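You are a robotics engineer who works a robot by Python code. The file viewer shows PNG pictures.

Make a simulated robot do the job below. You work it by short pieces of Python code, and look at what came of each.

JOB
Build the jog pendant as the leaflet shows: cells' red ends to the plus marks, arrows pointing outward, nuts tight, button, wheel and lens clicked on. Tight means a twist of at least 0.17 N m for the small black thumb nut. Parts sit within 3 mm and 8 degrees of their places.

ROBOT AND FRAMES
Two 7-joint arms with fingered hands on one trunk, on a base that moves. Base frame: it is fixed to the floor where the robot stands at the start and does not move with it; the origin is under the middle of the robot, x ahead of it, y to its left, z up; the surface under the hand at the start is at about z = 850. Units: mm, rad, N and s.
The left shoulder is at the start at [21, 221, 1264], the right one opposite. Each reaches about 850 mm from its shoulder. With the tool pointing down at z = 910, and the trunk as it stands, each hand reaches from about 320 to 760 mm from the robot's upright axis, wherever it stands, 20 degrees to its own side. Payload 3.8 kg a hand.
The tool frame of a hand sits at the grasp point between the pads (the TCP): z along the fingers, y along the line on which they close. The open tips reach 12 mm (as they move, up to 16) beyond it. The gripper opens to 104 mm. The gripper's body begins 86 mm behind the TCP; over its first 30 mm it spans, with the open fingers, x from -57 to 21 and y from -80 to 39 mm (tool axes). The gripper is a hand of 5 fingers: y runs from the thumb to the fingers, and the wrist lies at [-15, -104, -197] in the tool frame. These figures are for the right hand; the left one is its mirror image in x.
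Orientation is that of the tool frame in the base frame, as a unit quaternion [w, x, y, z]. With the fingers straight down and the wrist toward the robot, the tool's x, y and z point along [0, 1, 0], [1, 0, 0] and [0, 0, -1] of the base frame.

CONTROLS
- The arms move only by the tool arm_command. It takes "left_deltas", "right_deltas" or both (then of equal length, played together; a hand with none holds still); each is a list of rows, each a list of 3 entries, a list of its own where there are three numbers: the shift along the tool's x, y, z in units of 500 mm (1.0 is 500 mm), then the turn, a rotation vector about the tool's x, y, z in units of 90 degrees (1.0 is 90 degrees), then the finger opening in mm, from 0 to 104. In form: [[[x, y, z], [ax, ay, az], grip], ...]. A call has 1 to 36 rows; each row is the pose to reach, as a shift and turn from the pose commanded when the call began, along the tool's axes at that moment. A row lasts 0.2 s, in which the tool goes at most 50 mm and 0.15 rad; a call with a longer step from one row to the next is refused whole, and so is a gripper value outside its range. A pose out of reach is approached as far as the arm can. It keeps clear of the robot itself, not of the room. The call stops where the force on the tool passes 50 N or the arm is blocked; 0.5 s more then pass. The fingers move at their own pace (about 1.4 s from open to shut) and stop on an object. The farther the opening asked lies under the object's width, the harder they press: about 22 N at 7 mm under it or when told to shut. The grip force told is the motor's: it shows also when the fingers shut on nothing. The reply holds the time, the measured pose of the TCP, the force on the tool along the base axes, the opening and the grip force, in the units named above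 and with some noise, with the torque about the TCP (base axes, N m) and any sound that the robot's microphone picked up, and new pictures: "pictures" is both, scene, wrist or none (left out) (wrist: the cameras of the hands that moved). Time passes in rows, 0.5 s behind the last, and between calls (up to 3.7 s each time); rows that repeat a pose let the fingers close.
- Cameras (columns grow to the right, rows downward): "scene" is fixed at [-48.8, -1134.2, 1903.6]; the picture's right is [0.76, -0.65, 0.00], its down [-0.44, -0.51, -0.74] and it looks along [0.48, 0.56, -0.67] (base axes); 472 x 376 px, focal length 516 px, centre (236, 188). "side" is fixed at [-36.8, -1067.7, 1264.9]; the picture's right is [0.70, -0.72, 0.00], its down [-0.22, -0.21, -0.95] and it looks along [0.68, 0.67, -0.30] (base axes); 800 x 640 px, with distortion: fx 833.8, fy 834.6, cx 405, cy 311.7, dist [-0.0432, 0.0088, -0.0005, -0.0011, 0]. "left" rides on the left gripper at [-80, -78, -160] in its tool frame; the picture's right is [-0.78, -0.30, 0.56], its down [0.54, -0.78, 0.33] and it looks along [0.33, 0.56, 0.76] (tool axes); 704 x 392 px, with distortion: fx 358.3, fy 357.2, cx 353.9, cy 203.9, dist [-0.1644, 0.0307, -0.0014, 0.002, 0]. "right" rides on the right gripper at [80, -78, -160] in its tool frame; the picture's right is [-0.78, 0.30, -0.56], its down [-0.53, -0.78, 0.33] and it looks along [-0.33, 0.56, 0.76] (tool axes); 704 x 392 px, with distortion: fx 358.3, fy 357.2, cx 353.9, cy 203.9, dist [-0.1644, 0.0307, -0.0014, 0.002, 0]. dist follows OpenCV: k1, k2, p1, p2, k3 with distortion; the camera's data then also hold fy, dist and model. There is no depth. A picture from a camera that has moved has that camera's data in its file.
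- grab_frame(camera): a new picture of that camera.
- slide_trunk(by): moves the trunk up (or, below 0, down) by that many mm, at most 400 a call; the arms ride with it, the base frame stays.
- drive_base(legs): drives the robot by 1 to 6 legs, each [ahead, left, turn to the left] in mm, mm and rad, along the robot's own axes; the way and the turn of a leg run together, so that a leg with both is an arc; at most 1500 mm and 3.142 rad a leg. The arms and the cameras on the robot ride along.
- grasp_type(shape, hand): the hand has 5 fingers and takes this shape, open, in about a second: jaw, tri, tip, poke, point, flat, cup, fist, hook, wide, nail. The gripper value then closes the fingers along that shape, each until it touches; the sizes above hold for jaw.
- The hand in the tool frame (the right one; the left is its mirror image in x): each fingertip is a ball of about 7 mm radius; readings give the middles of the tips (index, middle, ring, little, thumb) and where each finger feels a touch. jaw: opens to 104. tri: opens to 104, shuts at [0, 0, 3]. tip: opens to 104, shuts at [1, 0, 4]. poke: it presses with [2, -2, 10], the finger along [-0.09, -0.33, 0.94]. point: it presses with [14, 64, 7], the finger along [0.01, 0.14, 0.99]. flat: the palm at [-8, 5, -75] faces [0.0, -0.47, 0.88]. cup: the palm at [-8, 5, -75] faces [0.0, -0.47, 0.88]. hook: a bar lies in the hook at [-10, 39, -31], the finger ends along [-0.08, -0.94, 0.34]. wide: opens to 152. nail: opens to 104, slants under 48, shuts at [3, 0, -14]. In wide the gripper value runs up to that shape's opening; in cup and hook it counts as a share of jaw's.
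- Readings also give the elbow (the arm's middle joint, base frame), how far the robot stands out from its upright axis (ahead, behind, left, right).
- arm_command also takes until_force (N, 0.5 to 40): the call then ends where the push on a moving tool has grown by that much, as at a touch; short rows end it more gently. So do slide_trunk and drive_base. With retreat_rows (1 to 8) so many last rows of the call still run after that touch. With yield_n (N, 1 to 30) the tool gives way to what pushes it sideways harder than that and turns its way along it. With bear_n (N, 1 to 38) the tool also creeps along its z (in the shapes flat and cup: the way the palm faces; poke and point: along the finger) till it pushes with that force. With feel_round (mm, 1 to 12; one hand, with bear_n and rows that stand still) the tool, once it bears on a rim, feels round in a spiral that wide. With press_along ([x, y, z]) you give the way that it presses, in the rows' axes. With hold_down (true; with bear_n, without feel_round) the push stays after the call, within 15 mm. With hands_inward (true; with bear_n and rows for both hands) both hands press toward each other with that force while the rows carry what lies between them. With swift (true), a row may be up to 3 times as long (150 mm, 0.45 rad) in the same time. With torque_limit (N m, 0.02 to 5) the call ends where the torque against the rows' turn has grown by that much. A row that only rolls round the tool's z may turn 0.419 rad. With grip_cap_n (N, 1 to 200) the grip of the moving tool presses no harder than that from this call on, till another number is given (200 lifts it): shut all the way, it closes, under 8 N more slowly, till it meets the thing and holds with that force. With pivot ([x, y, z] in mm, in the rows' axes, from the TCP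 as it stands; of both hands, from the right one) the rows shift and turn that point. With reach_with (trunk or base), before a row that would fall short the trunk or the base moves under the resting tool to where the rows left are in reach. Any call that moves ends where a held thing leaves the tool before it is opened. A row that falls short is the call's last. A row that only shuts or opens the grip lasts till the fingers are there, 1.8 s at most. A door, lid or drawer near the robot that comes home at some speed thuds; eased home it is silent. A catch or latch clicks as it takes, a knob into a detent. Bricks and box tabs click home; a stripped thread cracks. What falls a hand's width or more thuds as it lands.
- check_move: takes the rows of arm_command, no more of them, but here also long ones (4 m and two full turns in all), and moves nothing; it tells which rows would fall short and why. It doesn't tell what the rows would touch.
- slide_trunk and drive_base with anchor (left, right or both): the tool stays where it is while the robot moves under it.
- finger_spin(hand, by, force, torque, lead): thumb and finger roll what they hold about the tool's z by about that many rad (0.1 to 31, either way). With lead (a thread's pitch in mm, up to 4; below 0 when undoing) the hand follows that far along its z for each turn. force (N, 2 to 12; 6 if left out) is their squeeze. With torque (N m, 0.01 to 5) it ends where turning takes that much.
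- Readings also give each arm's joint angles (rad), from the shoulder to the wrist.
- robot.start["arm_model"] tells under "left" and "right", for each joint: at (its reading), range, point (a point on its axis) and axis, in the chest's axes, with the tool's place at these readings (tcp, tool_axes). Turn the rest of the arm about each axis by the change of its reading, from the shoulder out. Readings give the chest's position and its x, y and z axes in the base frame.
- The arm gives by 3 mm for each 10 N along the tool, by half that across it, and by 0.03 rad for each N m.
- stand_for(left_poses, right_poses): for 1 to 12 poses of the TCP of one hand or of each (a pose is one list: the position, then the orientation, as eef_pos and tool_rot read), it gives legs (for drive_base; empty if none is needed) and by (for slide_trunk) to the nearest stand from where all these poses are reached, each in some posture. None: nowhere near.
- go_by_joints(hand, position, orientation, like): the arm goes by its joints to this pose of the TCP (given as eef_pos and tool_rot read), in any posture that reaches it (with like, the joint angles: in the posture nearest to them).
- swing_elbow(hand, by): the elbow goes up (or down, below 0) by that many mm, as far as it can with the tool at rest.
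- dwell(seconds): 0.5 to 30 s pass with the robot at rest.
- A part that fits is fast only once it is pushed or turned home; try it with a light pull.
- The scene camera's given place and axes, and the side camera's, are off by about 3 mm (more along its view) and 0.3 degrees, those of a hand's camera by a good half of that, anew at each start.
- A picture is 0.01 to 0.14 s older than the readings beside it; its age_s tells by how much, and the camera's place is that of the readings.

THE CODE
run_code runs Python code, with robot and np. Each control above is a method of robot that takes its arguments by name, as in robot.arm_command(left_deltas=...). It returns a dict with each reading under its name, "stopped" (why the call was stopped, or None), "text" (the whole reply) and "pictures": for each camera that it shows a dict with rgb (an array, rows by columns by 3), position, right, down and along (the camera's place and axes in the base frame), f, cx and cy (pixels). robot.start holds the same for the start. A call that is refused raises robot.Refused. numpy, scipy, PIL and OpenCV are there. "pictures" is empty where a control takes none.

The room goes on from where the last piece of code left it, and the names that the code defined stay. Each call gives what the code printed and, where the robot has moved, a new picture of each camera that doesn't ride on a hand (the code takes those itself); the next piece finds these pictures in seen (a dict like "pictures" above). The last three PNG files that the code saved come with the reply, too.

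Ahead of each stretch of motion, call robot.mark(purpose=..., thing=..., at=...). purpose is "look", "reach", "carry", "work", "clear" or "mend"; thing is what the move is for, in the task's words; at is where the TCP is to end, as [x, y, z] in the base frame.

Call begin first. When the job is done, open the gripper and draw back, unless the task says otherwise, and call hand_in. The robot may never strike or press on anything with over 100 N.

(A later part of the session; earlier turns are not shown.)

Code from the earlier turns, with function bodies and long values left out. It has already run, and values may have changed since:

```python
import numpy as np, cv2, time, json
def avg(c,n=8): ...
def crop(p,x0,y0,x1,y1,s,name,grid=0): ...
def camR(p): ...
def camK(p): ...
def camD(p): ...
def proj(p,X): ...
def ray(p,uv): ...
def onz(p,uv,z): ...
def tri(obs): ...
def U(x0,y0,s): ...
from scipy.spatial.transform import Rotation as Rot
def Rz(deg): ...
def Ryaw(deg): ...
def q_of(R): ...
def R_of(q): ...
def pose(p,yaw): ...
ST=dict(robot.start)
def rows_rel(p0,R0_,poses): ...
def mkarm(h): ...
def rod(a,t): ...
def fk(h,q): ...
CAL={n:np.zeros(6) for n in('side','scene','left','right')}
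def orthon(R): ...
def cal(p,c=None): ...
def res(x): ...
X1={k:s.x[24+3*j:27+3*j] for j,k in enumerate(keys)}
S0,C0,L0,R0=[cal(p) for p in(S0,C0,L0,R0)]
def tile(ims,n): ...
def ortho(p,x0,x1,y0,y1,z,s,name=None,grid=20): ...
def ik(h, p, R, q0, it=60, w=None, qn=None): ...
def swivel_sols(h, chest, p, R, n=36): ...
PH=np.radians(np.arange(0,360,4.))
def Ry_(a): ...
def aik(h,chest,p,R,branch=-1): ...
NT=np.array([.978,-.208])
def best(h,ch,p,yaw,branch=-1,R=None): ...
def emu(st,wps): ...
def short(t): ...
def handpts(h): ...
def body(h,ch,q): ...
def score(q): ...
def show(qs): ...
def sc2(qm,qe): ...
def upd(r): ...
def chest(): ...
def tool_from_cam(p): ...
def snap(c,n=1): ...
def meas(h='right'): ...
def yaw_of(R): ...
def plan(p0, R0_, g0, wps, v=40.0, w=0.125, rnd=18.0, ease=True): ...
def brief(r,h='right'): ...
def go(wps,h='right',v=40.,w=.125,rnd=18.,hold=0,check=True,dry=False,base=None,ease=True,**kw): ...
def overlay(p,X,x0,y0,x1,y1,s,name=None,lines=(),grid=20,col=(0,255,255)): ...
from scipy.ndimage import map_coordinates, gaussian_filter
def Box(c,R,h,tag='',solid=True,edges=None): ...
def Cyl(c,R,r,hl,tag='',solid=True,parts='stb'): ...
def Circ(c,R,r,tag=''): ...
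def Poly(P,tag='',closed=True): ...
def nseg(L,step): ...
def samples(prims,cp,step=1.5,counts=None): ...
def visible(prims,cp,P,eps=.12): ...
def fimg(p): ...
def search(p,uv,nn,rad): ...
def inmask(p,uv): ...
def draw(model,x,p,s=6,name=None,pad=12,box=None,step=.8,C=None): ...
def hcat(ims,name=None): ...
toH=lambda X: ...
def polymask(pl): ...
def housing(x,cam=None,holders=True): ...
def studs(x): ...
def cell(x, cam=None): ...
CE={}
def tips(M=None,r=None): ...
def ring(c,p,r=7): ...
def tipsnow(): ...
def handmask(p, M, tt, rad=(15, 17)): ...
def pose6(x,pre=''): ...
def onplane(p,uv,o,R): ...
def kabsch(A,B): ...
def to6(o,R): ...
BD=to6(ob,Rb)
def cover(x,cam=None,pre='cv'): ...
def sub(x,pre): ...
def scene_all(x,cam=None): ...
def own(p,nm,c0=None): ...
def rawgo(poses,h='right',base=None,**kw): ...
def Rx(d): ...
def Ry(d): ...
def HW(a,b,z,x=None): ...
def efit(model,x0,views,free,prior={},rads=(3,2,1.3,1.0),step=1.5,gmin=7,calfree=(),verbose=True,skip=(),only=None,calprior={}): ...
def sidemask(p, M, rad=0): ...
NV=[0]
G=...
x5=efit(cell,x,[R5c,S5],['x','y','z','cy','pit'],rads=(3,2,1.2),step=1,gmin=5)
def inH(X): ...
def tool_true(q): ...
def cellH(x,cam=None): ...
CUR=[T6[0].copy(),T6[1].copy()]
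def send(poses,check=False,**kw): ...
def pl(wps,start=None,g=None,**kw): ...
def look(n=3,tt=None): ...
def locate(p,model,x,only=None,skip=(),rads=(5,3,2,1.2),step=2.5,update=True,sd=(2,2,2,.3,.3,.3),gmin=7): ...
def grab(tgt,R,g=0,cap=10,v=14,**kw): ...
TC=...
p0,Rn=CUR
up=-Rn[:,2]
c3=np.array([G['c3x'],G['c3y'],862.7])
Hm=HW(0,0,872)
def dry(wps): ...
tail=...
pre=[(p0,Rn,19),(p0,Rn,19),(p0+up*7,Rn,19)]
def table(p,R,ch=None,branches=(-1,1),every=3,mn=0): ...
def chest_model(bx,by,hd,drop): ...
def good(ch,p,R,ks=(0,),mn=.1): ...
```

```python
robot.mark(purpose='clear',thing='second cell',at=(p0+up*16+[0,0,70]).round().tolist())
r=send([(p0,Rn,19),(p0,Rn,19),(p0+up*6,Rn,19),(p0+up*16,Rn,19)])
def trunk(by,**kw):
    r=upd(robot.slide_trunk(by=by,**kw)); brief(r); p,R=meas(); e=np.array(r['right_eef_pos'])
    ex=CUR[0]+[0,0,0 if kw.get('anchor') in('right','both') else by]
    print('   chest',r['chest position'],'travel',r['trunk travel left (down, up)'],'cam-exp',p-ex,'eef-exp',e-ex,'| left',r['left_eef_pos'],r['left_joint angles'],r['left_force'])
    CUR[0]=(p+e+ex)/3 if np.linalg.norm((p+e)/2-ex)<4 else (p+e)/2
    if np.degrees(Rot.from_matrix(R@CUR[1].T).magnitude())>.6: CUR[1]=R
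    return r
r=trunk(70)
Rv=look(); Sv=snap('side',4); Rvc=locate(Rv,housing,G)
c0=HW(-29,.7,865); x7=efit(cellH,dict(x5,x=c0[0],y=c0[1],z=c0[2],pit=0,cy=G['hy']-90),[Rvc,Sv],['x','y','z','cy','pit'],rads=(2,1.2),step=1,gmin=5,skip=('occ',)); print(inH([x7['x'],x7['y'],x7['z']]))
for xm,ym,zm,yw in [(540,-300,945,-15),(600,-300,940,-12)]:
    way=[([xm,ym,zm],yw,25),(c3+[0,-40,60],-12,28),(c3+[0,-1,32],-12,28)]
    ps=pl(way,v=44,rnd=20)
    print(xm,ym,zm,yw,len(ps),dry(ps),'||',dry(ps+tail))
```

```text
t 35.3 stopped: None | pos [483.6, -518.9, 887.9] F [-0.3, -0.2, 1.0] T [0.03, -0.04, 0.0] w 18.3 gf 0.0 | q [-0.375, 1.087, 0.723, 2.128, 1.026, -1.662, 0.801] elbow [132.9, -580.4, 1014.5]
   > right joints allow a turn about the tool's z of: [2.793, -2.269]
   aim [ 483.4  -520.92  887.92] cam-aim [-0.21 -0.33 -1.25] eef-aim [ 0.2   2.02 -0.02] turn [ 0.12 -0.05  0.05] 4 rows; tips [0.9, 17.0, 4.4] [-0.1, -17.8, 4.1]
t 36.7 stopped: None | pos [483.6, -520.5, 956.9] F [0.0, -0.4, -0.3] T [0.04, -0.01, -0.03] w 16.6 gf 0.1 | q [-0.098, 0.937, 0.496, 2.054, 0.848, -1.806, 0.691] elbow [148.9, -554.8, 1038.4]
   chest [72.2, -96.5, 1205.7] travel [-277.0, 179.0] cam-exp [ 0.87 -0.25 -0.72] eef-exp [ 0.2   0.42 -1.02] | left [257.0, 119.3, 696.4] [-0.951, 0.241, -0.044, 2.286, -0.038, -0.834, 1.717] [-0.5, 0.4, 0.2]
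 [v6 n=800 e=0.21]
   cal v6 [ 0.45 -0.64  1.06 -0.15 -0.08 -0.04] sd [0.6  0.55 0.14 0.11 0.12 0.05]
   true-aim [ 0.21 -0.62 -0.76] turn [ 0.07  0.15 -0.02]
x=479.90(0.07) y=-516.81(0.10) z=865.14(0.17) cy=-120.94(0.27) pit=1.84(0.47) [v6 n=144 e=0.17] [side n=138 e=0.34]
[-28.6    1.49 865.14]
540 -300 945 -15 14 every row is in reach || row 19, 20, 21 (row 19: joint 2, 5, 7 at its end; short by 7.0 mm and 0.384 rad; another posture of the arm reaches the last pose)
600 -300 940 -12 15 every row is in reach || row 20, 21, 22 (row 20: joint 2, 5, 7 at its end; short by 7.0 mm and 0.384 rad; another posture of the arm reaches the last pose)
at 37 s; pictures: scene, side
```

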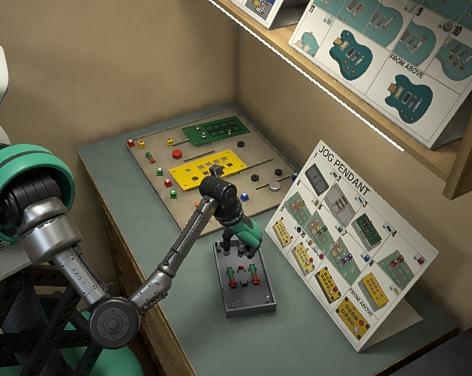

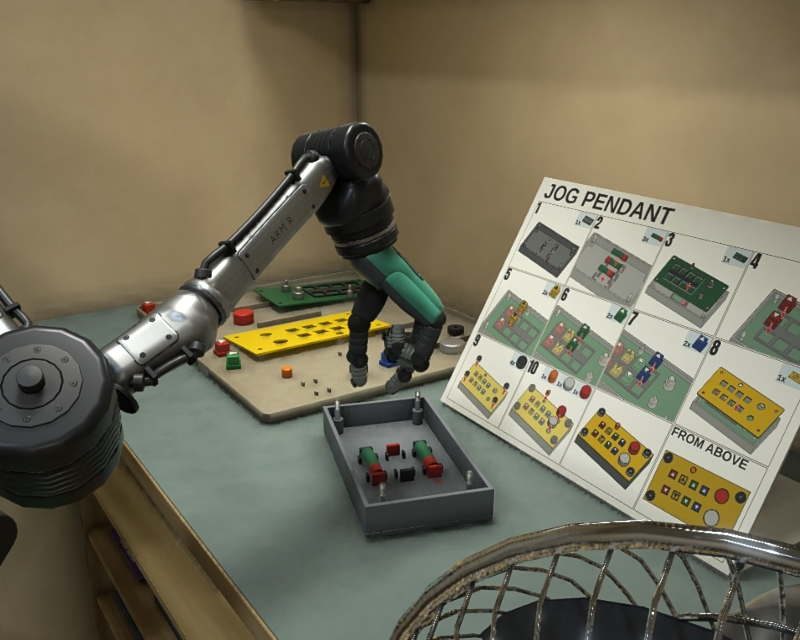

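```python
robot.mark(purpose='reach',thing='third cell',at=(c3+[0,0,6]).round().tolist())
r=send(pl([([540,-300,945],-15,25),(c3+[0,-40,60],-12,28),(c3+[0,-1,32],-12,28)],v=44,rnd=20),check=True)
R11=look()
x=efit(cell,dict(CE['c3'],x=c3[0],y=c3[1],z=862.7,r=7,hl=24.2),[R11],['x','y','cy'],rads=(5,3,2,1.2))
draw(cell,x,R11,2,'a.png',box=[0,0,704,392])
```

```text
t 39.9 stopped: None | pos [598.2, 16.5, 897.9] F [0.5, -0.6, -0.1] T [0.02, 0.05, 0.01] w 26.4 gf 0.1 | q [0.89, -0.03, -0.991, 1.443, 0.031, -1.716, 1.215] elbow [347.6, -258.4, 1010.9]
   > right joints allow a turn about the tool's z of: [0.698, -2.443]
   aim [595.71  15.09 894.7 ] cam-aim [2.39 1.02 3.88] eef-aim [2.49 1.41 3.2 ] turn [-0.3  -0.17  0.1 ] 14 rows; tips [-1.1, 21.0, 4.0] [0.0, -21.9, 3.7]
x=594.66(0.17) y=15.48(0.17) cy=-101.46(0.57) [cur n=26 e=0.28]
at 40 s; pictures: scene, side, a.png
```

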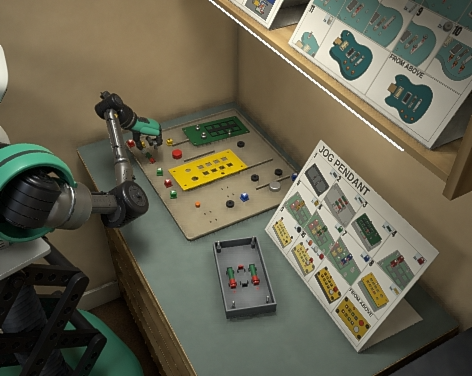

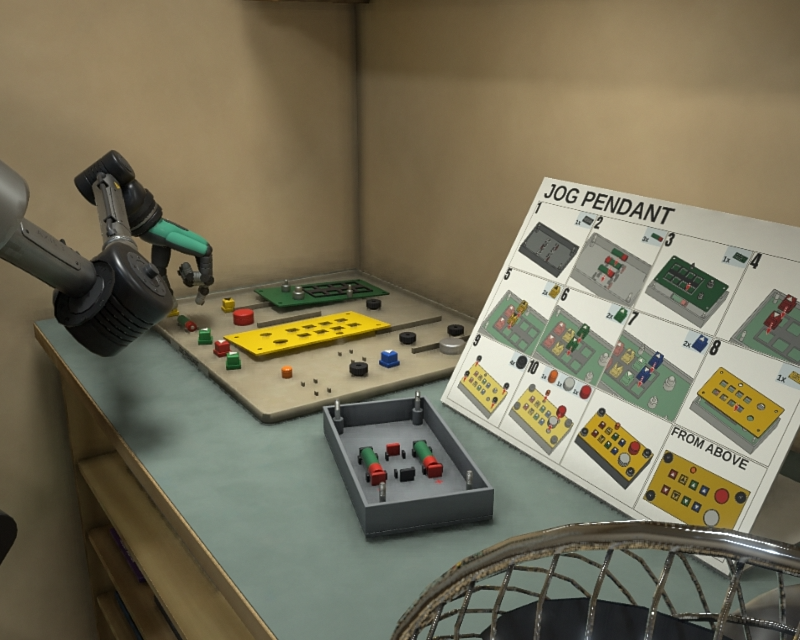

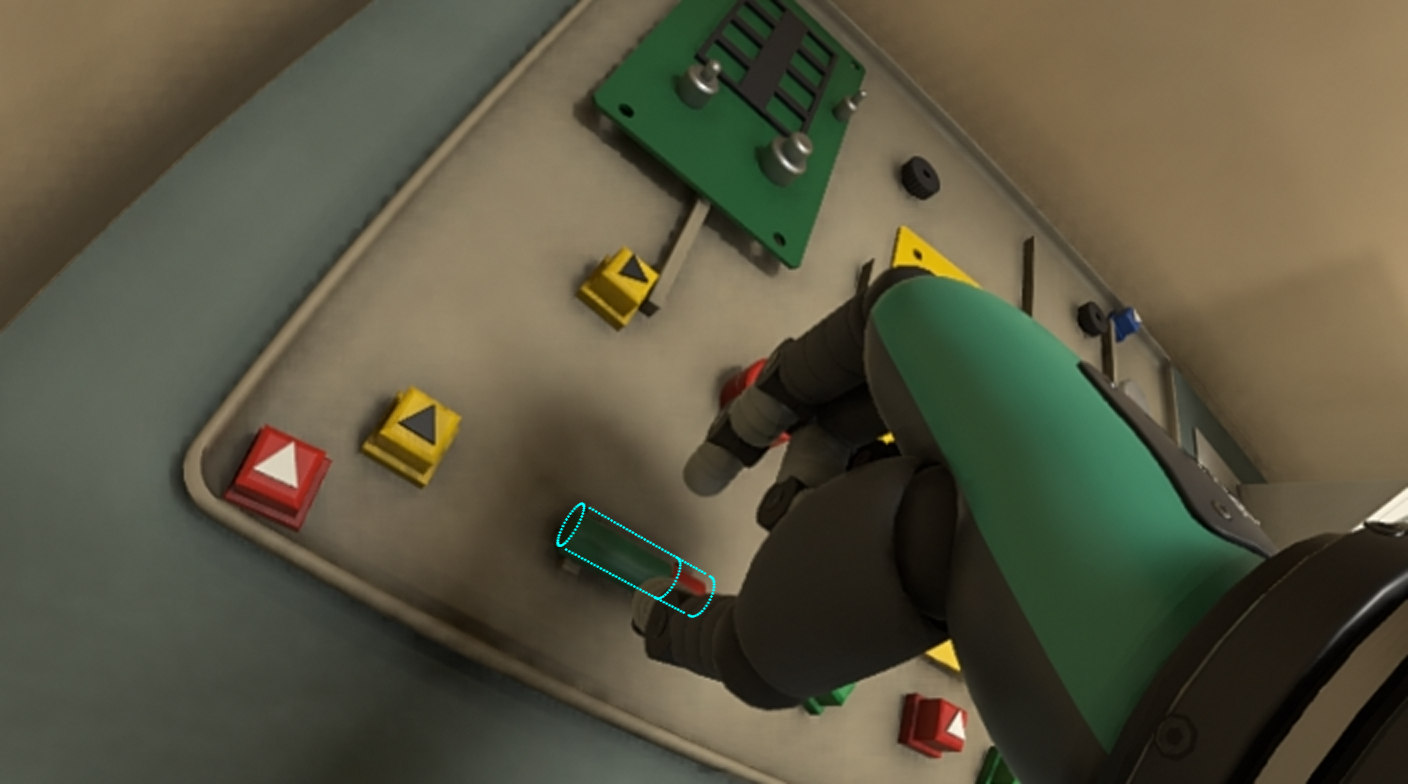

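```python
hcat([crop(R11,285,0,445,145,6,'tmp_.jpg',10),crop(R11,100,180,240,275,6,'tmp_.jpg',10)],'a.png')
```

```text
at 40 s; pictures: a.png
```

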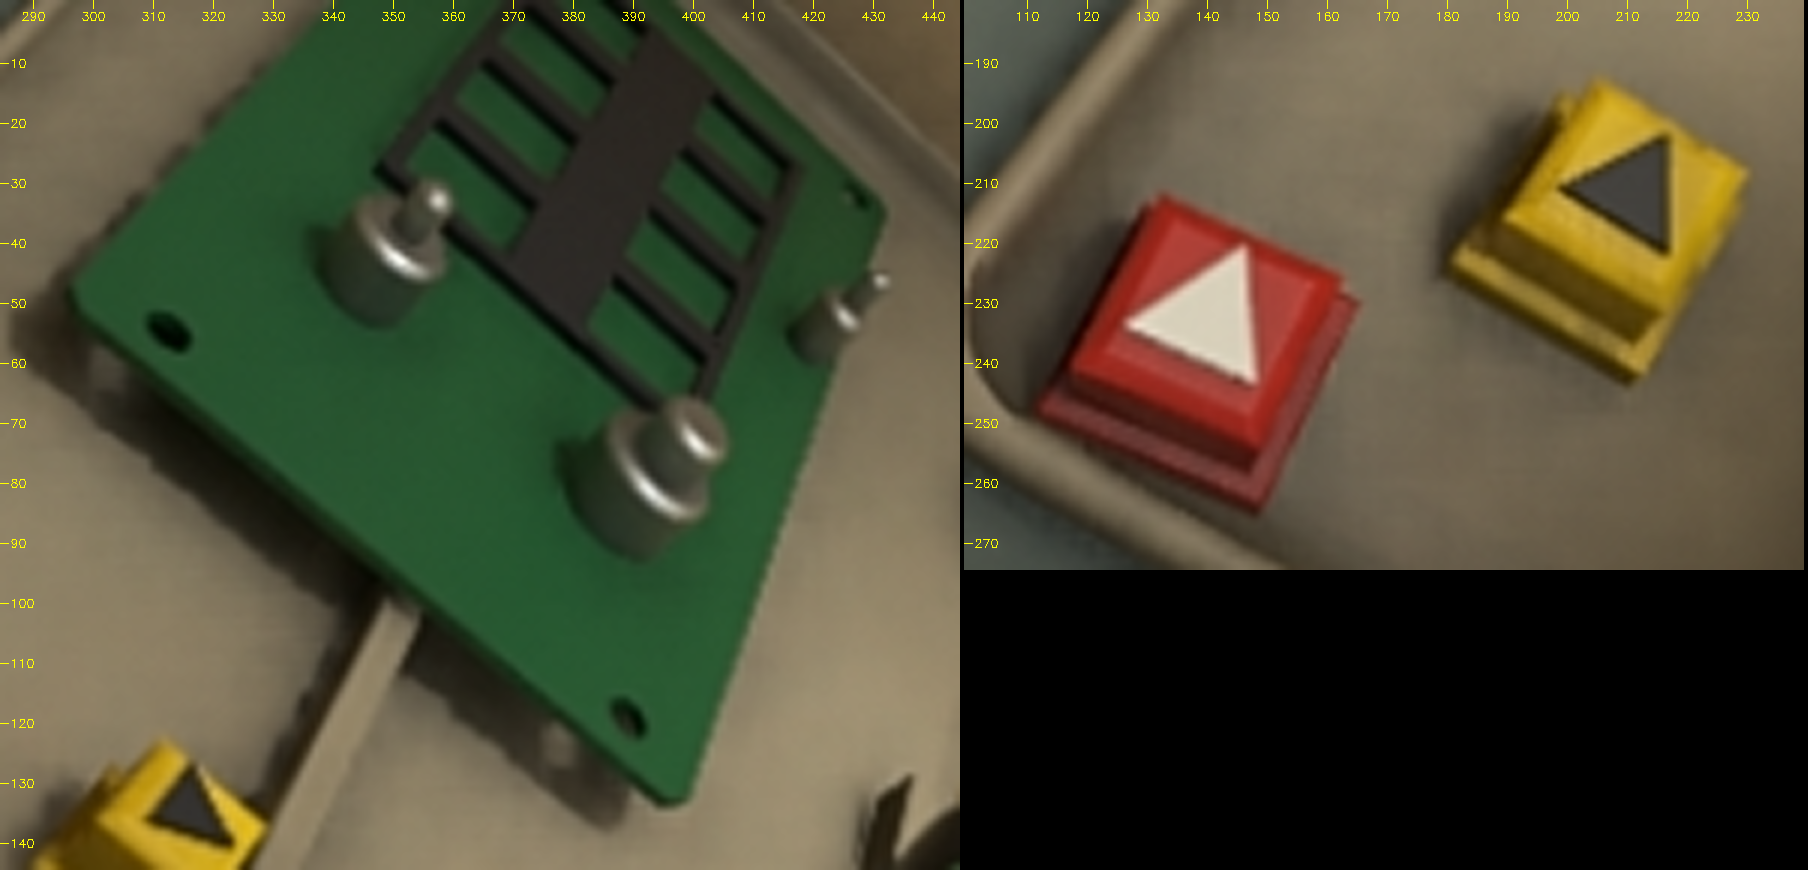

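```python
KS=dict(kf=10,kfh=4,kw=8,kh1=17,kt=6.3,kh=19,ta=5.6,tb=4.2,tw=5.3,kz=856)
def key(x,pre='',R=None,o=None):
    if R is None: R=Rz(x[pre+'a']); o=np.array([x[pre+'x'],x[pre+'y'],x['kz']])
    W=lambda a,b,z:o+R@np.array([a,b,z]); sq=[(1,1),(1,-1),(-1,-1),(-1,1)]
    return [Box(W(0,0,x['kfh']/2),R,[x['kf'],x['kf'],x['kfh']/2],'flange'),Box(W(0,0,(x['kfh']+x['kh1'])/2),R,[x['kw'],x['kw'],(x['kh1']-x['kfh'])/2],'body'),
      Box(W(0,0,(x['kh']+x['kh1'])/2),R,[x['kt'],x['kt'],(x['kh']-x['kh1'])/2],'top',edges='t'),
      Poly([W(x['ta'],0,x['kh']+.3),W(-x['tb'],x['tw'],x['kh']+.3),W(-x['tb'],-x['tw'],x['kh']+.3)],'arrow')]
KN=dict(kR1=-6,kR2=-10,kY1=-10,kY2=-108,kG1=143,kG2=-33,kB1=-5)
for k,a in KN.items(): G.update({k+'x':X1[k][0],k+'y':X1[k][1]-1,k+'a':a})
G.update(KS)
def keys_(names): return lambda x,cam=None: sum([key(x,k) for k in names],[])
def board(x,cam=None,pre='bd',R=None,o=None):
    if R is None: o,R=pose6(x,pre)
    W=lambda a,b,z=0:o+R@np.array([a,b,z]); T_=x['bT']; fh=x['fh']; h=x['ph']; sq=[(1,1),(1,-1),(-1,-1),(-1,1)]
    pr=[Box(W(0,0,-T_/2),R,[x['bA'],x['bB'],T_/2],'board',edges='t')]
    for a,b in studs(x): pr.append(Circ(W(a,b),R,x['brs'],'bhole'))
    fa=x['fa']; f0=x['kb']+x['fe']; f1=x['kb']-3*x['kp']-x['fe']
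    for s in(-1,1): pr.append(Box(W(s*(fa+x['ka']+h)/2,(f0+f1)/2,fh/2),R,[(fa-x['ka']-h)/2,(f0-f1)/2,fh/2],edges=''))
    pr.append(Box(W(0,(f0+f1)/2,fh/2),R,[x['ka']-h,(f0-f1)/2,fh/2],edges=''))
    bs=[f0]+[x['kb']-j*x['kp']+s*h for j in range(4) for s in(1,-1)]+[f1]
    for j in range(5): pr.append(Box(W(0,(bs[2*j]+bs[2*j+1])/2,fh/2),R,[fa,(bs[2*j]-bs[2*j+1])/2,fh/2],edges=''))
    for z in(0,fh):
        pr.append(Poly([W(fa,f0,z),W(fa,f1,z),W(-fa,f1,z),W(-fa,f0,z)],'frame%d'%(z>0)))
        for a in(-1,1):
            for j in range(4): pr.append(Poly([W(a*x['ka']+i*h,x['kb']-j*x['kp']+k*h,z) for i,k in sq],'pocket%d'%(z>0)))
    for n in'BWL':
        h1,h2=x['h1'+n],x['h2'+n]
        pr.append(Cyl(W(x[n+'a'],x[n+'b'],h1/2),R,x['r1'+n],h1/2,'stem',parts='sb')); pr.append(Cyl(W(x[n+'a'],x[n+'b'],(h1+h2)/2),R,x['r2'+n],(h2-h1)/2,'pin',parts='st'))
    return pr
G.update({'bd'+k:float(v) for k,v in BD.items()}); G['bdy']-=1; G['bdz']+=.8
G.update(bT=2,bA=53.5,bB=103.5,brs=3.3,fh=2.5,ph=10.6,fa=32.5,fe=14,r1B=9,r2B=5,r1W=7,r2W=3,r1L=4,r2L=2,h1B=12,h2B=20,h1W=12,h2W=20,h1L=12,h2L=20,ka=19,kb=68,kp=28,La=47,Lb=28,Ba=26,Bb=-57,Wa=-24,Wb=-57)
L0=cal(L0);S0=cal(S0);C0=cal(C0);R0=cal(R0)
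R11r=own(R11,'r11',np.zeros(6)); 
d=(np.array(ST['right_eef_pos'])+meas()[0])/2-CUR[0]; c11=np.r_[np.array([R11['right'],R11['down'],R11['along']])@d,0,0,0]; CAL['r11']=c11.copy()
bdp=['bd'+k for k in BD]; kp3=lambda ns:[k+j for k in ns for j in'xya']
n3=['kR1','kY1','kY2']
mod=lambda x,cam=None: board(x)+keys_(n3)(x)
G,C=efit(mod,G,[R11r,L0,S0],bdp+kp3(n3),rads=(3,2),step=2,calfree=('r11',),calprior={'r11':(c11,[1.5,1.5,1.5,.3,.3,.3])},only=('board','bhole','arrow','flange','stem'))
CAL['r11']=C['r11']
G,C=efit(mod,G,[R11r,L0,S0],bdp+kp3(n3)+list(KS)+['bA','bB','brs','fh','ph','fa','fe']+[a+n for a in('r1','r2','h1','h2') for n in'BWL'],prior={k:2 for k in G},rads=(2,1.5,1.2),step=1.5,calfree=('r11',),calprior={'r11':(c11,[1.5,1.5,1.5,.3,.3,.3])})
CAL['r11']=C['r11']; R11r=cal(R11r)
hcat([draw(board,G,R11r,6),draw(keys_(n3[:2]),G,R11r,6)],'a.png'); print(tool_true(R11r)[0]-CUR[0])
```

```text
bdx=849.04(0.19) bdy=-5.38(0.15) bdz=864.97(0.14) bdyaw=-104.19(0.09) bdrx=-2.77(0.06) bdry=0.27(0.13) kR1x=587.81(0.16) kR1y=118.17(0.16) kR1a=-8.22(0.79) kY1x=612.54(0.14) kY1y=89.65(0.13) kY1a=-12.65(0.64) kY2x=690.28(0.15) kY2y=40.84(0.13) kY2a=-107.88(0.81) [r11 n=429 e=0.28] [left n=465 e=0.36] [side n=474 e=0.25]
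   cal r11 [ 0.13 -1.56 -0.62  0.33  0.3   0.12] sd [0.51 0.41 0.35 0.08 0.12 0.1 ]
bdx=849.37(0.12) bdy=-5.08(0.08) bdz=865.09(0.09) bdyaw=-104.06(0.05) bdrx=-3.09(0.05) bdry=0.09(0.10) kR1x=587.30(0.12) kR1y=118.18(0.13) kR1a=-5.13(0.40) kY1x=611.98(0.10) kY1y=89.44(0.11) kY1a=-12.62(0.40) kY2x=689.58(0.12) kY2y=40.85(0.09) kY2a=-108.08(0.47) kf=10.02(0.04) kfh=5.53(0.18) kw=7.95(0.03) kh1=16.47(0.18) kt=5.92(0.06) kh=18.93(0.19) ta=6.10(0.34) tb=4.06(0.12) tw=5.61(0.20) kz=857.14(0.19) bA=54.35(0.10) bB=104.30(0.15) brs=3.15(0.13) fh=2.53(0.06) ph=10.40(0.05) fa=33.00(0.11) fe=13.77(0.14) r1B=9.90(0.15) r1W=7.87(0.15) r1L=4.87(0.20) r2B=5.69(0.14) r2W=2.84(0.15) r2L=2.32(0.19) h1B=12.00(2.00) h1W=12.00(2.00) h1L=12.00(2.00) h2B=19.57(0.18) h2W=19.21(0.23) h2L=19.20(0.25) [r11 n=1646 e=0.13] [left n=1788 e=0.21] [side n=1728 e=0.28]
   cal r11 [ 0.45 -2.59 -1.31  0.08  0.39 -0.07] sd [0.39 0.27 0.29 0.06 0.09 0.07]
[2.14 0.09 2.91]
at 40 s; pictures: a.png
```

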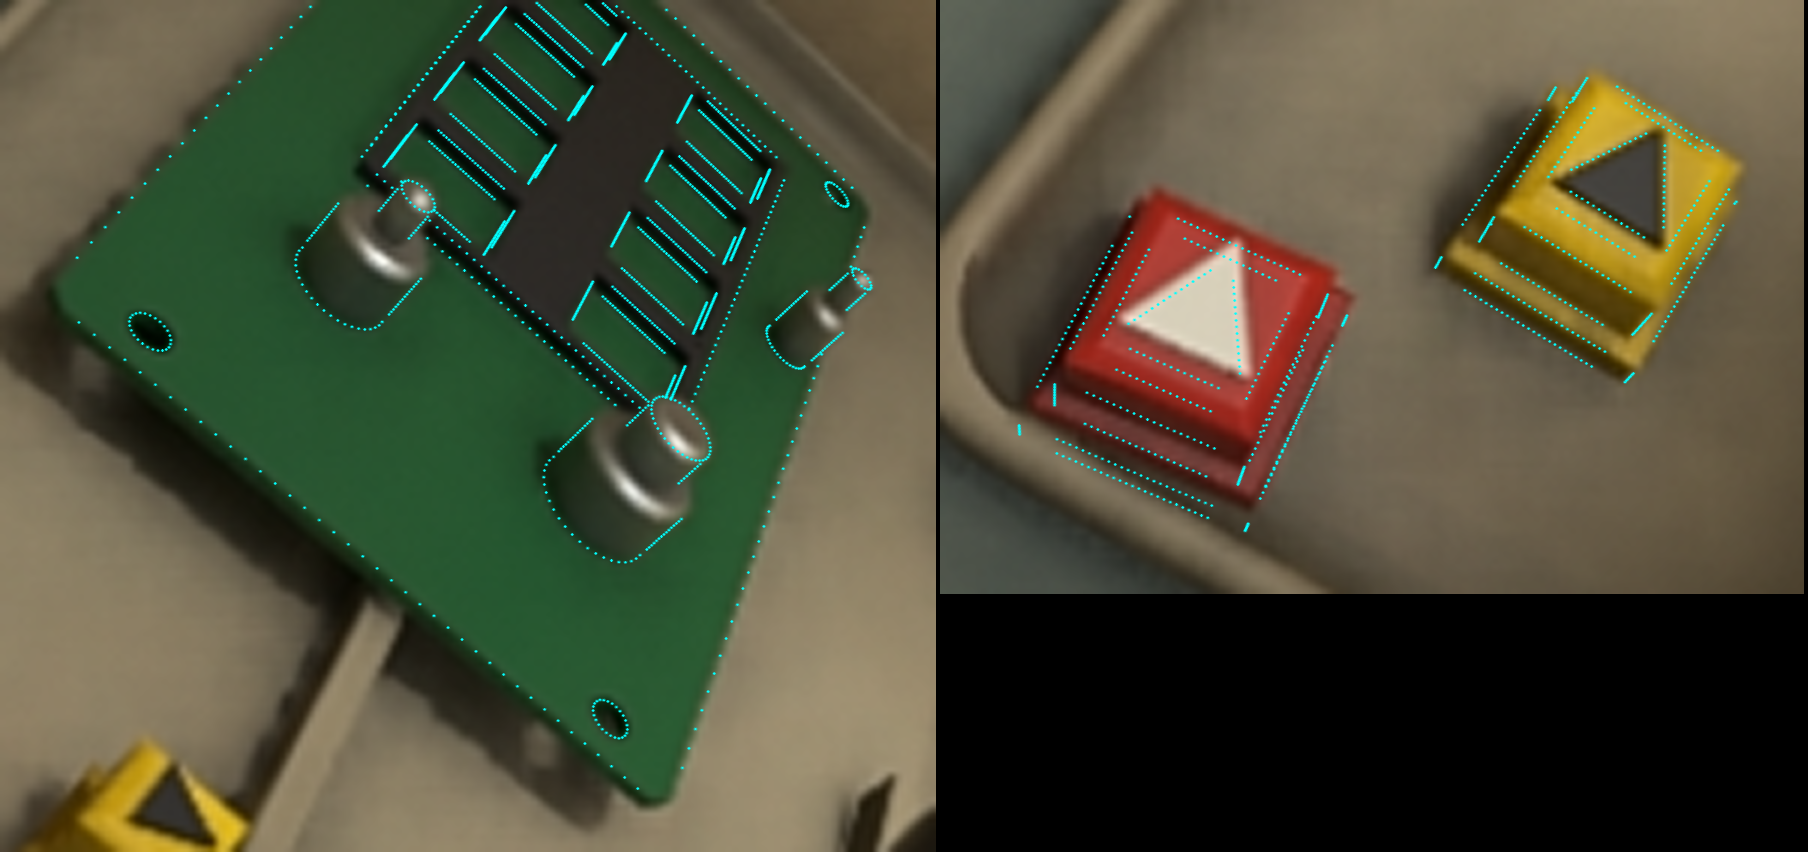

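```python
def orient_update(gain=.3):
    Rq=R_of(ST['right_tool_rot']); Rm=meas()[1]
    rv=(Rot.from_matrix(Rq@CUR[1].T).as_rotvec()+Rot.from_matrix(Rm@CUR[1].T).as_rotvec())/2
    CUR[1]=Rot.from_rotvec(rv*gain).as_matrix()@CUR[1]
CUR[0]=tool_true(R11r)[0].copy(); orient_update(.9)
x=efit(cell,dict(CE['c3'],x=c3[0],y=c3[1],z=862.7,r=7,hl=24.2),[R11r],['x','y','cy'],rads=(4,2,1.2),gmin=4)
cc3=np.array([x['x'],x['y'],862.7])+Rz(x['cy'])@[.75,0,0]; yw3=x['cy']+90
g3=cc3-Ryaw(yw3)@[.6,0,6.5]
Hh=HW(0,0,891)
def trial(way,v=44,w=.135,rnd=15):
    ps=pl(way,start=(g3,Ryaw(yw3)),g=0,v=v,w=w,rnd=rnd); return len(ps),dry([(g3,yw3)]+ps+[(Hh-[0,0,20],149)])
up1=(g3+[0,0,35],yw3,0)
for nm,way in {
'even':[up1,(g3+[-5,-50,62],0,0),(Hh+[6,35,40],140,0),(Hh+[0,0,22],149,0),(Hh,149,0)],
'late':[up1,(g3+[-5,-50,62],-8,0),([530,-400,930],50,0),(Hh+[0,0,35],149,0),(Hh,149,0)],
'early':[up1,(g3+[-5,-40,62],5,0),([530,-200,930],130,0),(Hh+[0,30,40],149,0),(Hh,149,0)],
'near':[up1,(g3+[-15,-50,62],0,0),([450,-330,930],95,0),(Hh+[-10,10,40],145,0),(Hh,149,0)],
'far':[up1,(g3+[5,-50,62],0,0),([600,-330,930],95,0),(Hh+[10,20,40],145,0),(Hh,149,0)],
'low':[up1,(g3+[-5,-50,45],0,0),([520,-380,915],100,0),(Hh+[0,10,25],145,0),(Hh,149,0)],
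'high':[up1,(g3+[-5,-50,82],0,0),([520,-380,1000],100,0),(Hh+[0,10,70],145,0),(Hh,149,0)],
}.items(): print(nm,trial(way))
```

```text
x=595.21(0.10) y=15.55(0.14) cy=-101.94(0.37) [r11 n=89 e=0.39]
even (24, 'every row is in reach')
late (26, 'every row is in reach')
early (29, 'every row is in reach')
near (24, 'every row is in reach')
far (24, 'every row is in reach')
low (23, 'every row is in reach')
high (24, 'every row is in reach')
at 40 s; pictures: scene, side
```

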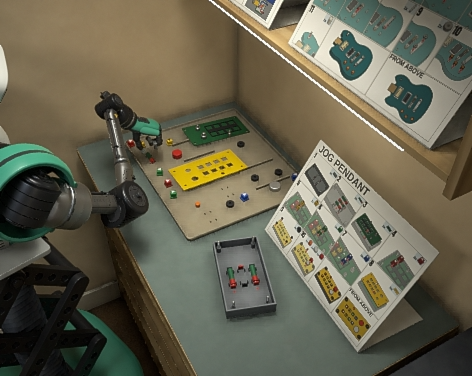

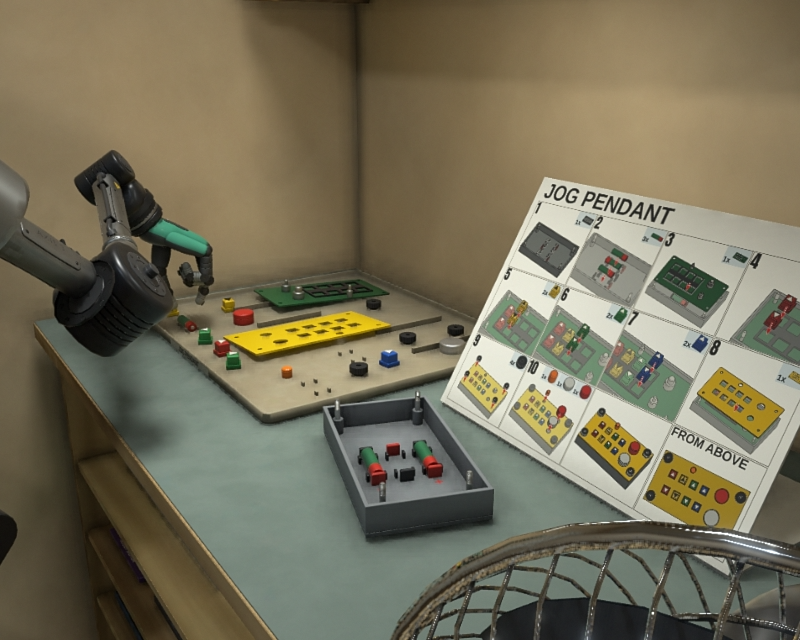

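```python
def locate(p,model,x,only=None,skip=(),rads=(5,3,2,1.2),step=2.5,update=True,sd=(2,2,2,.3,.3,.3),gmin=7):
    NV[0]+=1; nm='v%d'%NV[0]; q=own(p,nm,np.zeros(6))
    _,C=efit(model,x,[q],[],rads=rads,step=step,calfree=(nm,),only=only,skip=skip,calprior={nm:(np.zeros(6),sd)},gmin=gmin)
    CAL[nm]=C[nm]; q=cal(q); T_=tool_true(q); q['T']=T_
    print('   true-aim',T_[0]-CUR[0],'turn',np.degrees(Rot.from_matrix(T_[1]@CUR[1].T).as_rotvec()))
    if update: CUR[0]=T_[0].copy()
    return q
def resync():
    # after a long move: blend the tracked pose with the two readings
    CUR[0]=(CUR[0]*.6+meas()[0]+np.array(ST['right_eef_pos'])-[0,1,0])/2.6; orient_update(.3)
r=grab(g3,yw3)
ct=np.array([.6,0,6.5]); Rp=Ryaw(G['hy']+180)@Rx(5); hov=HW(0,0,885)-Rp@ct; p0,Rn=CUR
robot.mark(purpose='carry',thing='third cell to the middle holder',at=(HW(0,0,865)-Rp@ct).round().tolist())
if 6<r['right_grip_force'] and r['right_grip_width']>3:
    r=send(pl([(p0+[0,0,35],Rn,0),(p0+[-5,-50,62],0,0),(hov+[6,35,40],140,0),(hov+[0,0,22],Rp,0),(hov,Rp,0)],v=44,w=.13,rnd=15),check=True)
    resync(); R12=look(tt=TC); S12=snap('side',4); R12c=locate(R12,housing,G); T_=R12c['T']
    c0=T_[0]+T_[1]@(ct+[.75,0,0]); x12=efit(cellH,dict(x5,x=c0[0],y=c0[1],z=c0[2],pit=0,cy=G['hy']+90),[R12c,S12],['x','y','z','cy','pit'],rads=(3,2,1.2),step=1,gmin=5,skip=('occ',))
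    c_=np.array([x12['x'],x12['y'],x12['z']]); print(inH(c_),T_[1].T@(c_-T_[0]))
    hcat([draw(cellH,x12,R12c,4,box=[230,150,420,360]),draw(cell,x12,S12,8,pad=35)],'a.png')
```

```text
t 42.9 stopped: None | pos [594.3, 16.0, 870.0] F [1.8, -0.5, 1.7] T [0.0, -0.03, 0.01] w 6.5 gf 10.3 | q [0.853, -0.007, -1.021, 1.431, 0.026, -1.655, 1.255] elbow [340.8, -266.5, 1001.4]
   > right_mean force: [0.6, 0.11, 0.65]
   > right_touch: [[0.8, 6.6, 5.7], -, -, -, [0.0, -7.2, 4.0]]
   > right joints allow a turn about the tool's z of: [0.698, -2.443]
   aim [594.93  14.23 869.2 ] cam-aim [ 1.35  0.36 -0.36] eef-aim [-0.63  1.77  0.8 ] turn [ 0.46 -0.18  0.01] 7 rows; tips [0.4, 9.7, 3.5] [0.4, -12.0, 3.3]
t 48.4 stopped: None | pos [501.1, -528.4, 885.5] F [0.3, 0.2, -1.4] T [0.0, 0.01, 0.01] w 5.8 gf 10.0 | q [0.894, 1.216, -0.873, 1.311, 1.696, -1.918, -2.454] elbow [254.7, -571.1, 1132.0]
   > right_touch: [[1.0, 5.6, 6.0], -, -, -, [-0.3, -7.1, 5.3]]
   > right joints allow a turn about the tool's z of: [2.793, -0.698]
   aim [ 503.52 -531.94  891.48] cam-aim [-3.88  1.81 -4.97] eef-aim [-2.42  3.54 -5.98] turn [ 0.51 -0.05  0.01] 25 rows; tips [1.5, 9.9, 3.8] [0.4, -12.0, 3.3]
 [v7 n=286 e=0.24]
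   cal v7 [-0.38 -0.2  -1.63 -0.07  0.27 -0.14] sd [0.6  0.47 0.16 0.12 0.17 0.08]
   true-aim [ 0.52 -0.38  1.65] turn [ 0.29 -0.12  0.  ]
x=501.67(0.08) y=-532.42(0.12) z=880.09(0.19) cy=60.08(0.26) pit=0.45(0.46) [v7 n=89 e=0.23] [side n=134 e=0.42]
[ -1.91  -0.76 880.09] [ 1.56 -0.19  8.86]
at 48 s; pictures: scene, side, a.png
```

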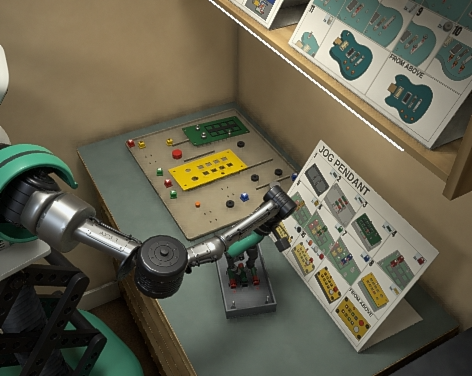

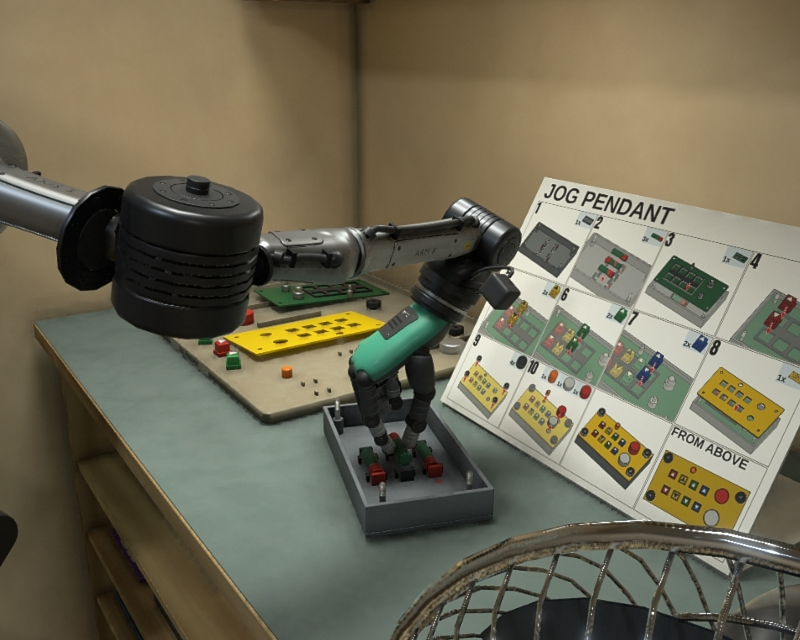

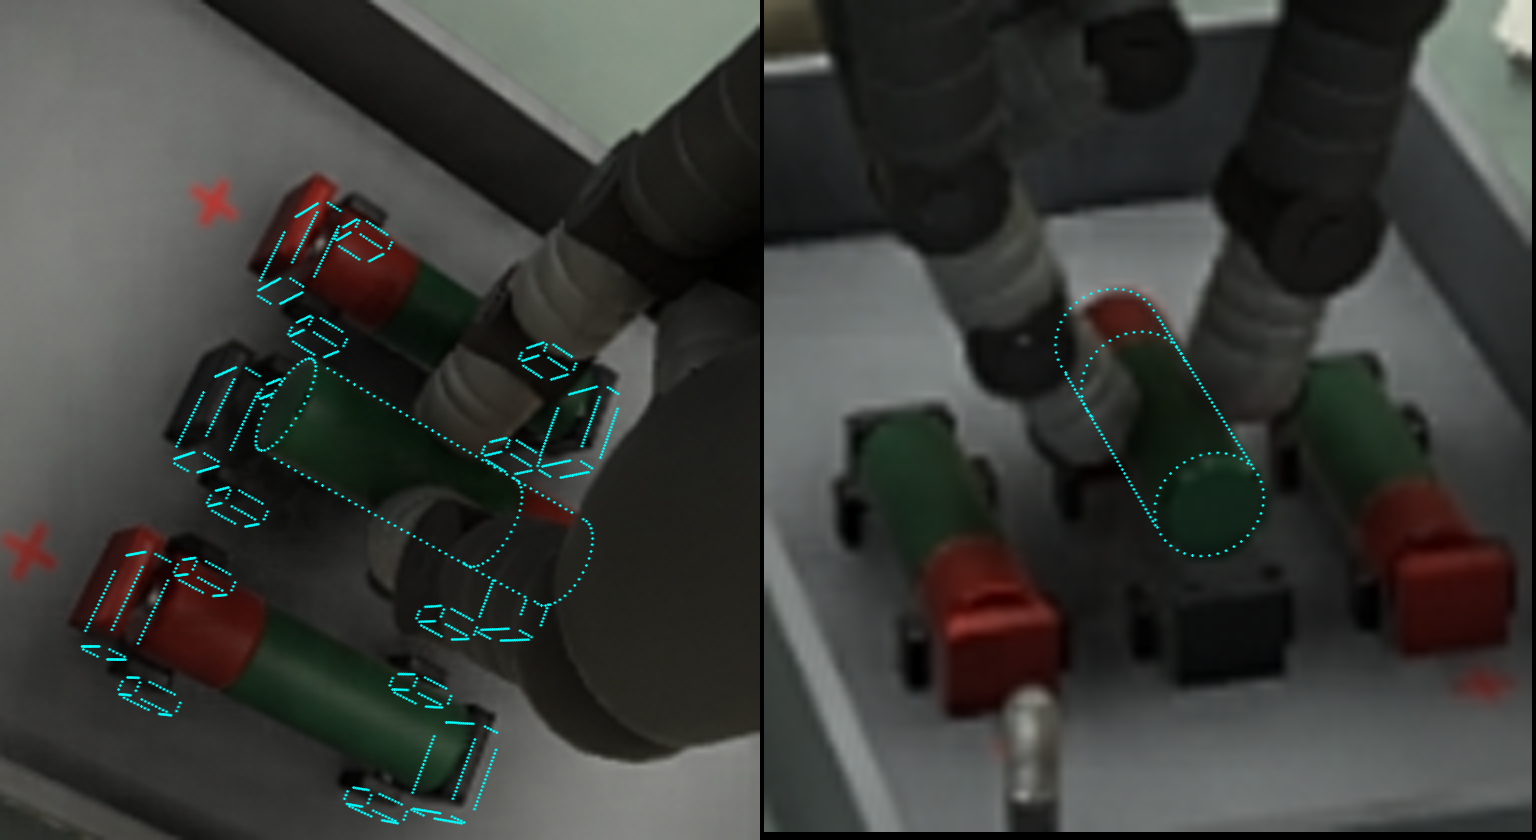

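```python
def coarse(p,model,x,only=None,skip=(),rad=12,step=2.5):
    q=cal(p); pr=model(x,q); P,T,I,cn=samples(pr,q['position'],step)
    uv=proj(q,P); d=proj(q,P+.2*T)-uv; nn=np.c_[-d[:,1],d[:,0]]/(np.linalg.norm(d,axis=1)+1e-9)[:,None]
    use=np.array([b['tag'] not in skip and(only is None or b['tag'] in only) for b in pr]); ok=use[I]&inmask(p,uv); ok[ok]=visible(pr,q['position'],P[ok])
    uv,nn=uv[ok],nn[ok]; z=(P[ok]-q['position'])@q['along']; z0=np.median(z)
    im=gaussian_filter(fimg(p),(.9,.9,0)); gx=np.gradient(im,axis=1); gy=np.gradient(im,axis=0); best=(-1,0,0); H_,W_=im.shape[:2]
    for du in range(-rad,rad+1):
        for dv in range(-rad,rad+1):
            u=np.clip((uv[:,0]+du*z0/z).round().astype(int),0,W_-1); v=np.clip((uv[:,1]+dv*z0/z).round().astype(int),0,H_-1)
            g=np.linalg.norm(gx[v,u]*nn[:,:1]+gy[v,u]*nn[:,1:],axis=1); s=np.minimum(g,12).mean()*(1-.001*np.hypot(du,dv))
            if s>best[0]: best=(s,du,dv)
    return np.array([-best[1],-best[2],0])*z0/p['f']
KF=dict(P=np.diag([2.,2,2,.5,.5,.5])**2,last=CUR[0].copy())   # error of CUR: place (mm), turn (deg, base axes)
def kf_predict():
    d=CUR[0]-KF['last']; F=np.eye(6); F[:3,3:]=-np.array([[0,-d[2],d[1]],[d[2],0,-d[0]],[-d[1],d[0],0]])*np.pi/180
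    L=min(np.linalg.norm(d)/200,1); KF['P']=F@KF['P']@F.T+np.diag([(.15+.6*L)**2]*3+[.02**2]*3); KF['last']=CUR[0].copy()
def kf_meas(idx,z,sd):
    H_=np.eye(6)[idx]; K=KF['P']@H_.T@np.linalg.inv(H_@KF['P']@H_.T+np.eye(len(idx))*sd**2); dx=K@z; KF['P']=(np.eye(6)-K@H_)@KF['P']
    CUR[0]=CUR[0]+dx[:3]; CUR[1]=Rot.from_rotvec(np.radians(dx[3:])).as_matrix()@CUR[1]; KF['last']=CUR[0].copy()
def resync():
    kf_predict(); p,R=meas(); e=np.array(ST['right_eef_pos'])-[0,1,0]; Rq=R_of(ST['right_tool_rot'])
    kf_meas([0,1,2],(p+e)/2-CUR[0],1.1)
    kf_meas([3,4,5],np.degrees(Rot.from_matrix(Rq@CUR[1].T).as_rotvec()+Rot.from_matrix(R@CUR[1].T).as_rotvec())/2,.3)
def locate(p,model,x,only=None,skip=(),rads=(3.5,2.5,1.7,1.2),step=2.5,update=True,sd=(2.5,2.5,2.5,.35,.35,.35),gmin=7,crad=12):
    NV[0]+=1; nm='v%d'%NV[0]; q=own(p,nm,np.zeros(6))
    if crad: CAL[nm][:3]=coarse(q,model,x,only,skip,crad,step)
    _,C=efit(model,x,[q],[],rads=rads,step=step,calfree=(nm,),only=only,skip=skip,calprior={nm:(np.zeros(6),sd)},gmin=gmin)
    CAL[nm]=C[nm]; q=cal(q); T_=tool_true(q); q['T']=T_
    print('   true-aim',T_[0]-CUR[0],'turn',np.degrees(Rot.from_matrix(T_[1]@CUR[1].T).as_rotvec()))
    if update: kf_predict(); kf_meas([0,1,2],T_[0]-CUR[0],.4); CUR[0]=T_[0].copy(); KF['last']=CUR[0].copy()
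    return q
def cellat(a,b,z,cy):
    c=HW(a,b,z); return cell(dict(x=c[0],y=c[1],z=c[2],cy=cy,r=7,hl=24.2,red=13.2))
def hous2(x,cam=None): return housing(x)+cellat(29.1,1.3,865,G['hy']-90)+cellat(-28.8,1.3,865,G['hy']-90)
# the long carry showed my tracked turn to be about 0.55 deg off about x
CUR[1]=Rot.from_rotvec(np.radians([.38,0,-.1])).as_matrix()@CUR[1]; KF['P']=np.diag([2.,2,2,.15,.25,.2])**2
R12c=locate(R12,hous2,G); T_=R12c['T']
def cellH(x,cam=None): return cell(x)+[dict(b,tag='occ') for b in hous2(G) if b['solid']]
c0=T_[0]+T_[1]@(ct+[.75,0,0]); x12=efit(cellH,dict(x5,x=c0[0],y=c0[1],z=c0[2],pit=0,cy=G['hy']+90),[R12c,S12],['x','y','z','cy','pit'],rads=(3,2,1.2),step=1,gmin=5,skip=('occ',))
c_=np.array([x12['x'],x12['y'],x12['z']]); print(inH(c_),T_[1].T@(c_-T_[0]))
hcat([draw(lambda x,cam=None:cell(x)+hous2(G),x12,R12c,2,box=[0,0,704,392]),draw(cell,x12,S12,8,pad=20)],'a.png')
```

```text
[v8 n=711 e=0.23]
   cal v8 [-0.18  3.4   1.01 -0.15  0.36 -0.2 ] sd [0.33 0.25 0.08 0.07 0.09 0.04]
   true-aim [ 3.15  2.03 -2.82] turn [-0.   -0.22  0.09]
x=504.87(0.08) y=-530.42(0.12) z=877.53(0.16) cy=59.81(0.26) pit=0.42(0.39) [v8 n=87 e=0.29] [side n=133 e=0.28]
[ -0.19   2.6  877.53] [ 1.57 -0.27  8.61]
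at 48 s; pictures: a.png
```

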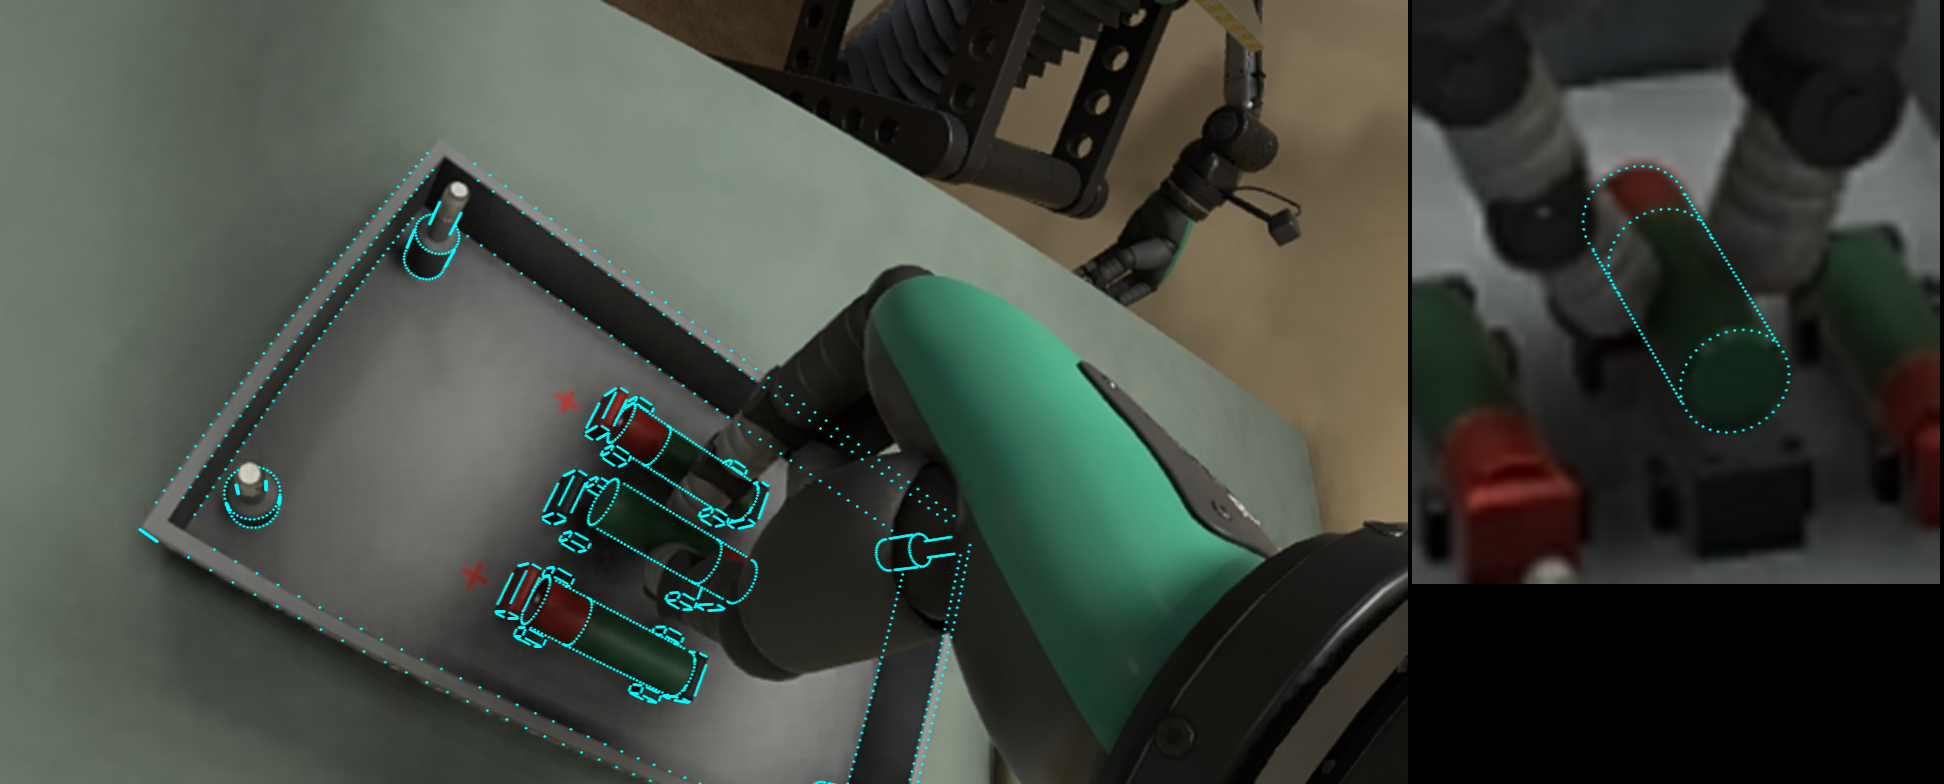

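```python
p0,Rn=CUR; d=Rz(G['hy'])@np.array([.2,-3.1,0]); Rt=Rz(-.5)@Rn
r=send([(p0+d*f+[0,0,-z],Rt,0) for f,z in((.7,-.5),(1,-.3),(1,1),(1,4),(1,7),(1,9.5),(1,11.5),(1,12.7),(1,12.7))],until_force=2.5)
R13=look(tt=TC); S13=snap('side',4); R13c=locate(R13,hous2,G)
c0=c_+R13c['T'][0]-T_[0]; print(inH(c0))
hcat([crop(R13c,270,190,400,320,5,'tmp_.jpg'),crop(S13,350,410,450,500,7,'tmp_.jpg')],'a.png')
```

```text
t 50.4 stopped: None | pos [499.1, -534.0, 874.2] F [-0.1, 0.2, -1.6] T [-0.02, 0.02, -0.05] w 5.8 gf 9.7 | q [0.873, 1.211, -0.876, 1.292, 1.691, -1.894, -2.468] elbow [253.4, -568.8, 1129.5]
   > right_touch: [[0.1, 5.5, 5.5], -, -, -, [-0.7, -7.4, 5.4]]
   > right joints allow a turn about the tool's z of: [2.793, -0.698]
   aim [ 503.34 -531.38  873.4 ] cam-aim [-4.86 -1.6   2.7 ] eef-aim [-4.24 -2.62  0.8 ] turn [ 0.03 -0.01  0.12] 9 rows; tips [1.5, 9.9, 3.8] [0.4, -12.0, 3.3]
 [v9 n=665 e=0.25]
   cal v9 [-0.12 -1.14 -0.72 -0.24 -0.03 -0.15] sd [0.32 0.25 0.08 0.07 0.09 0.04]
   true-aim [-0.12 -0.58  0.72] turn [-0.02 -0.28 -0.  ]
[  0.21  -1.06 865.55]
at 50 s; pictures: scene, side, a.png
```

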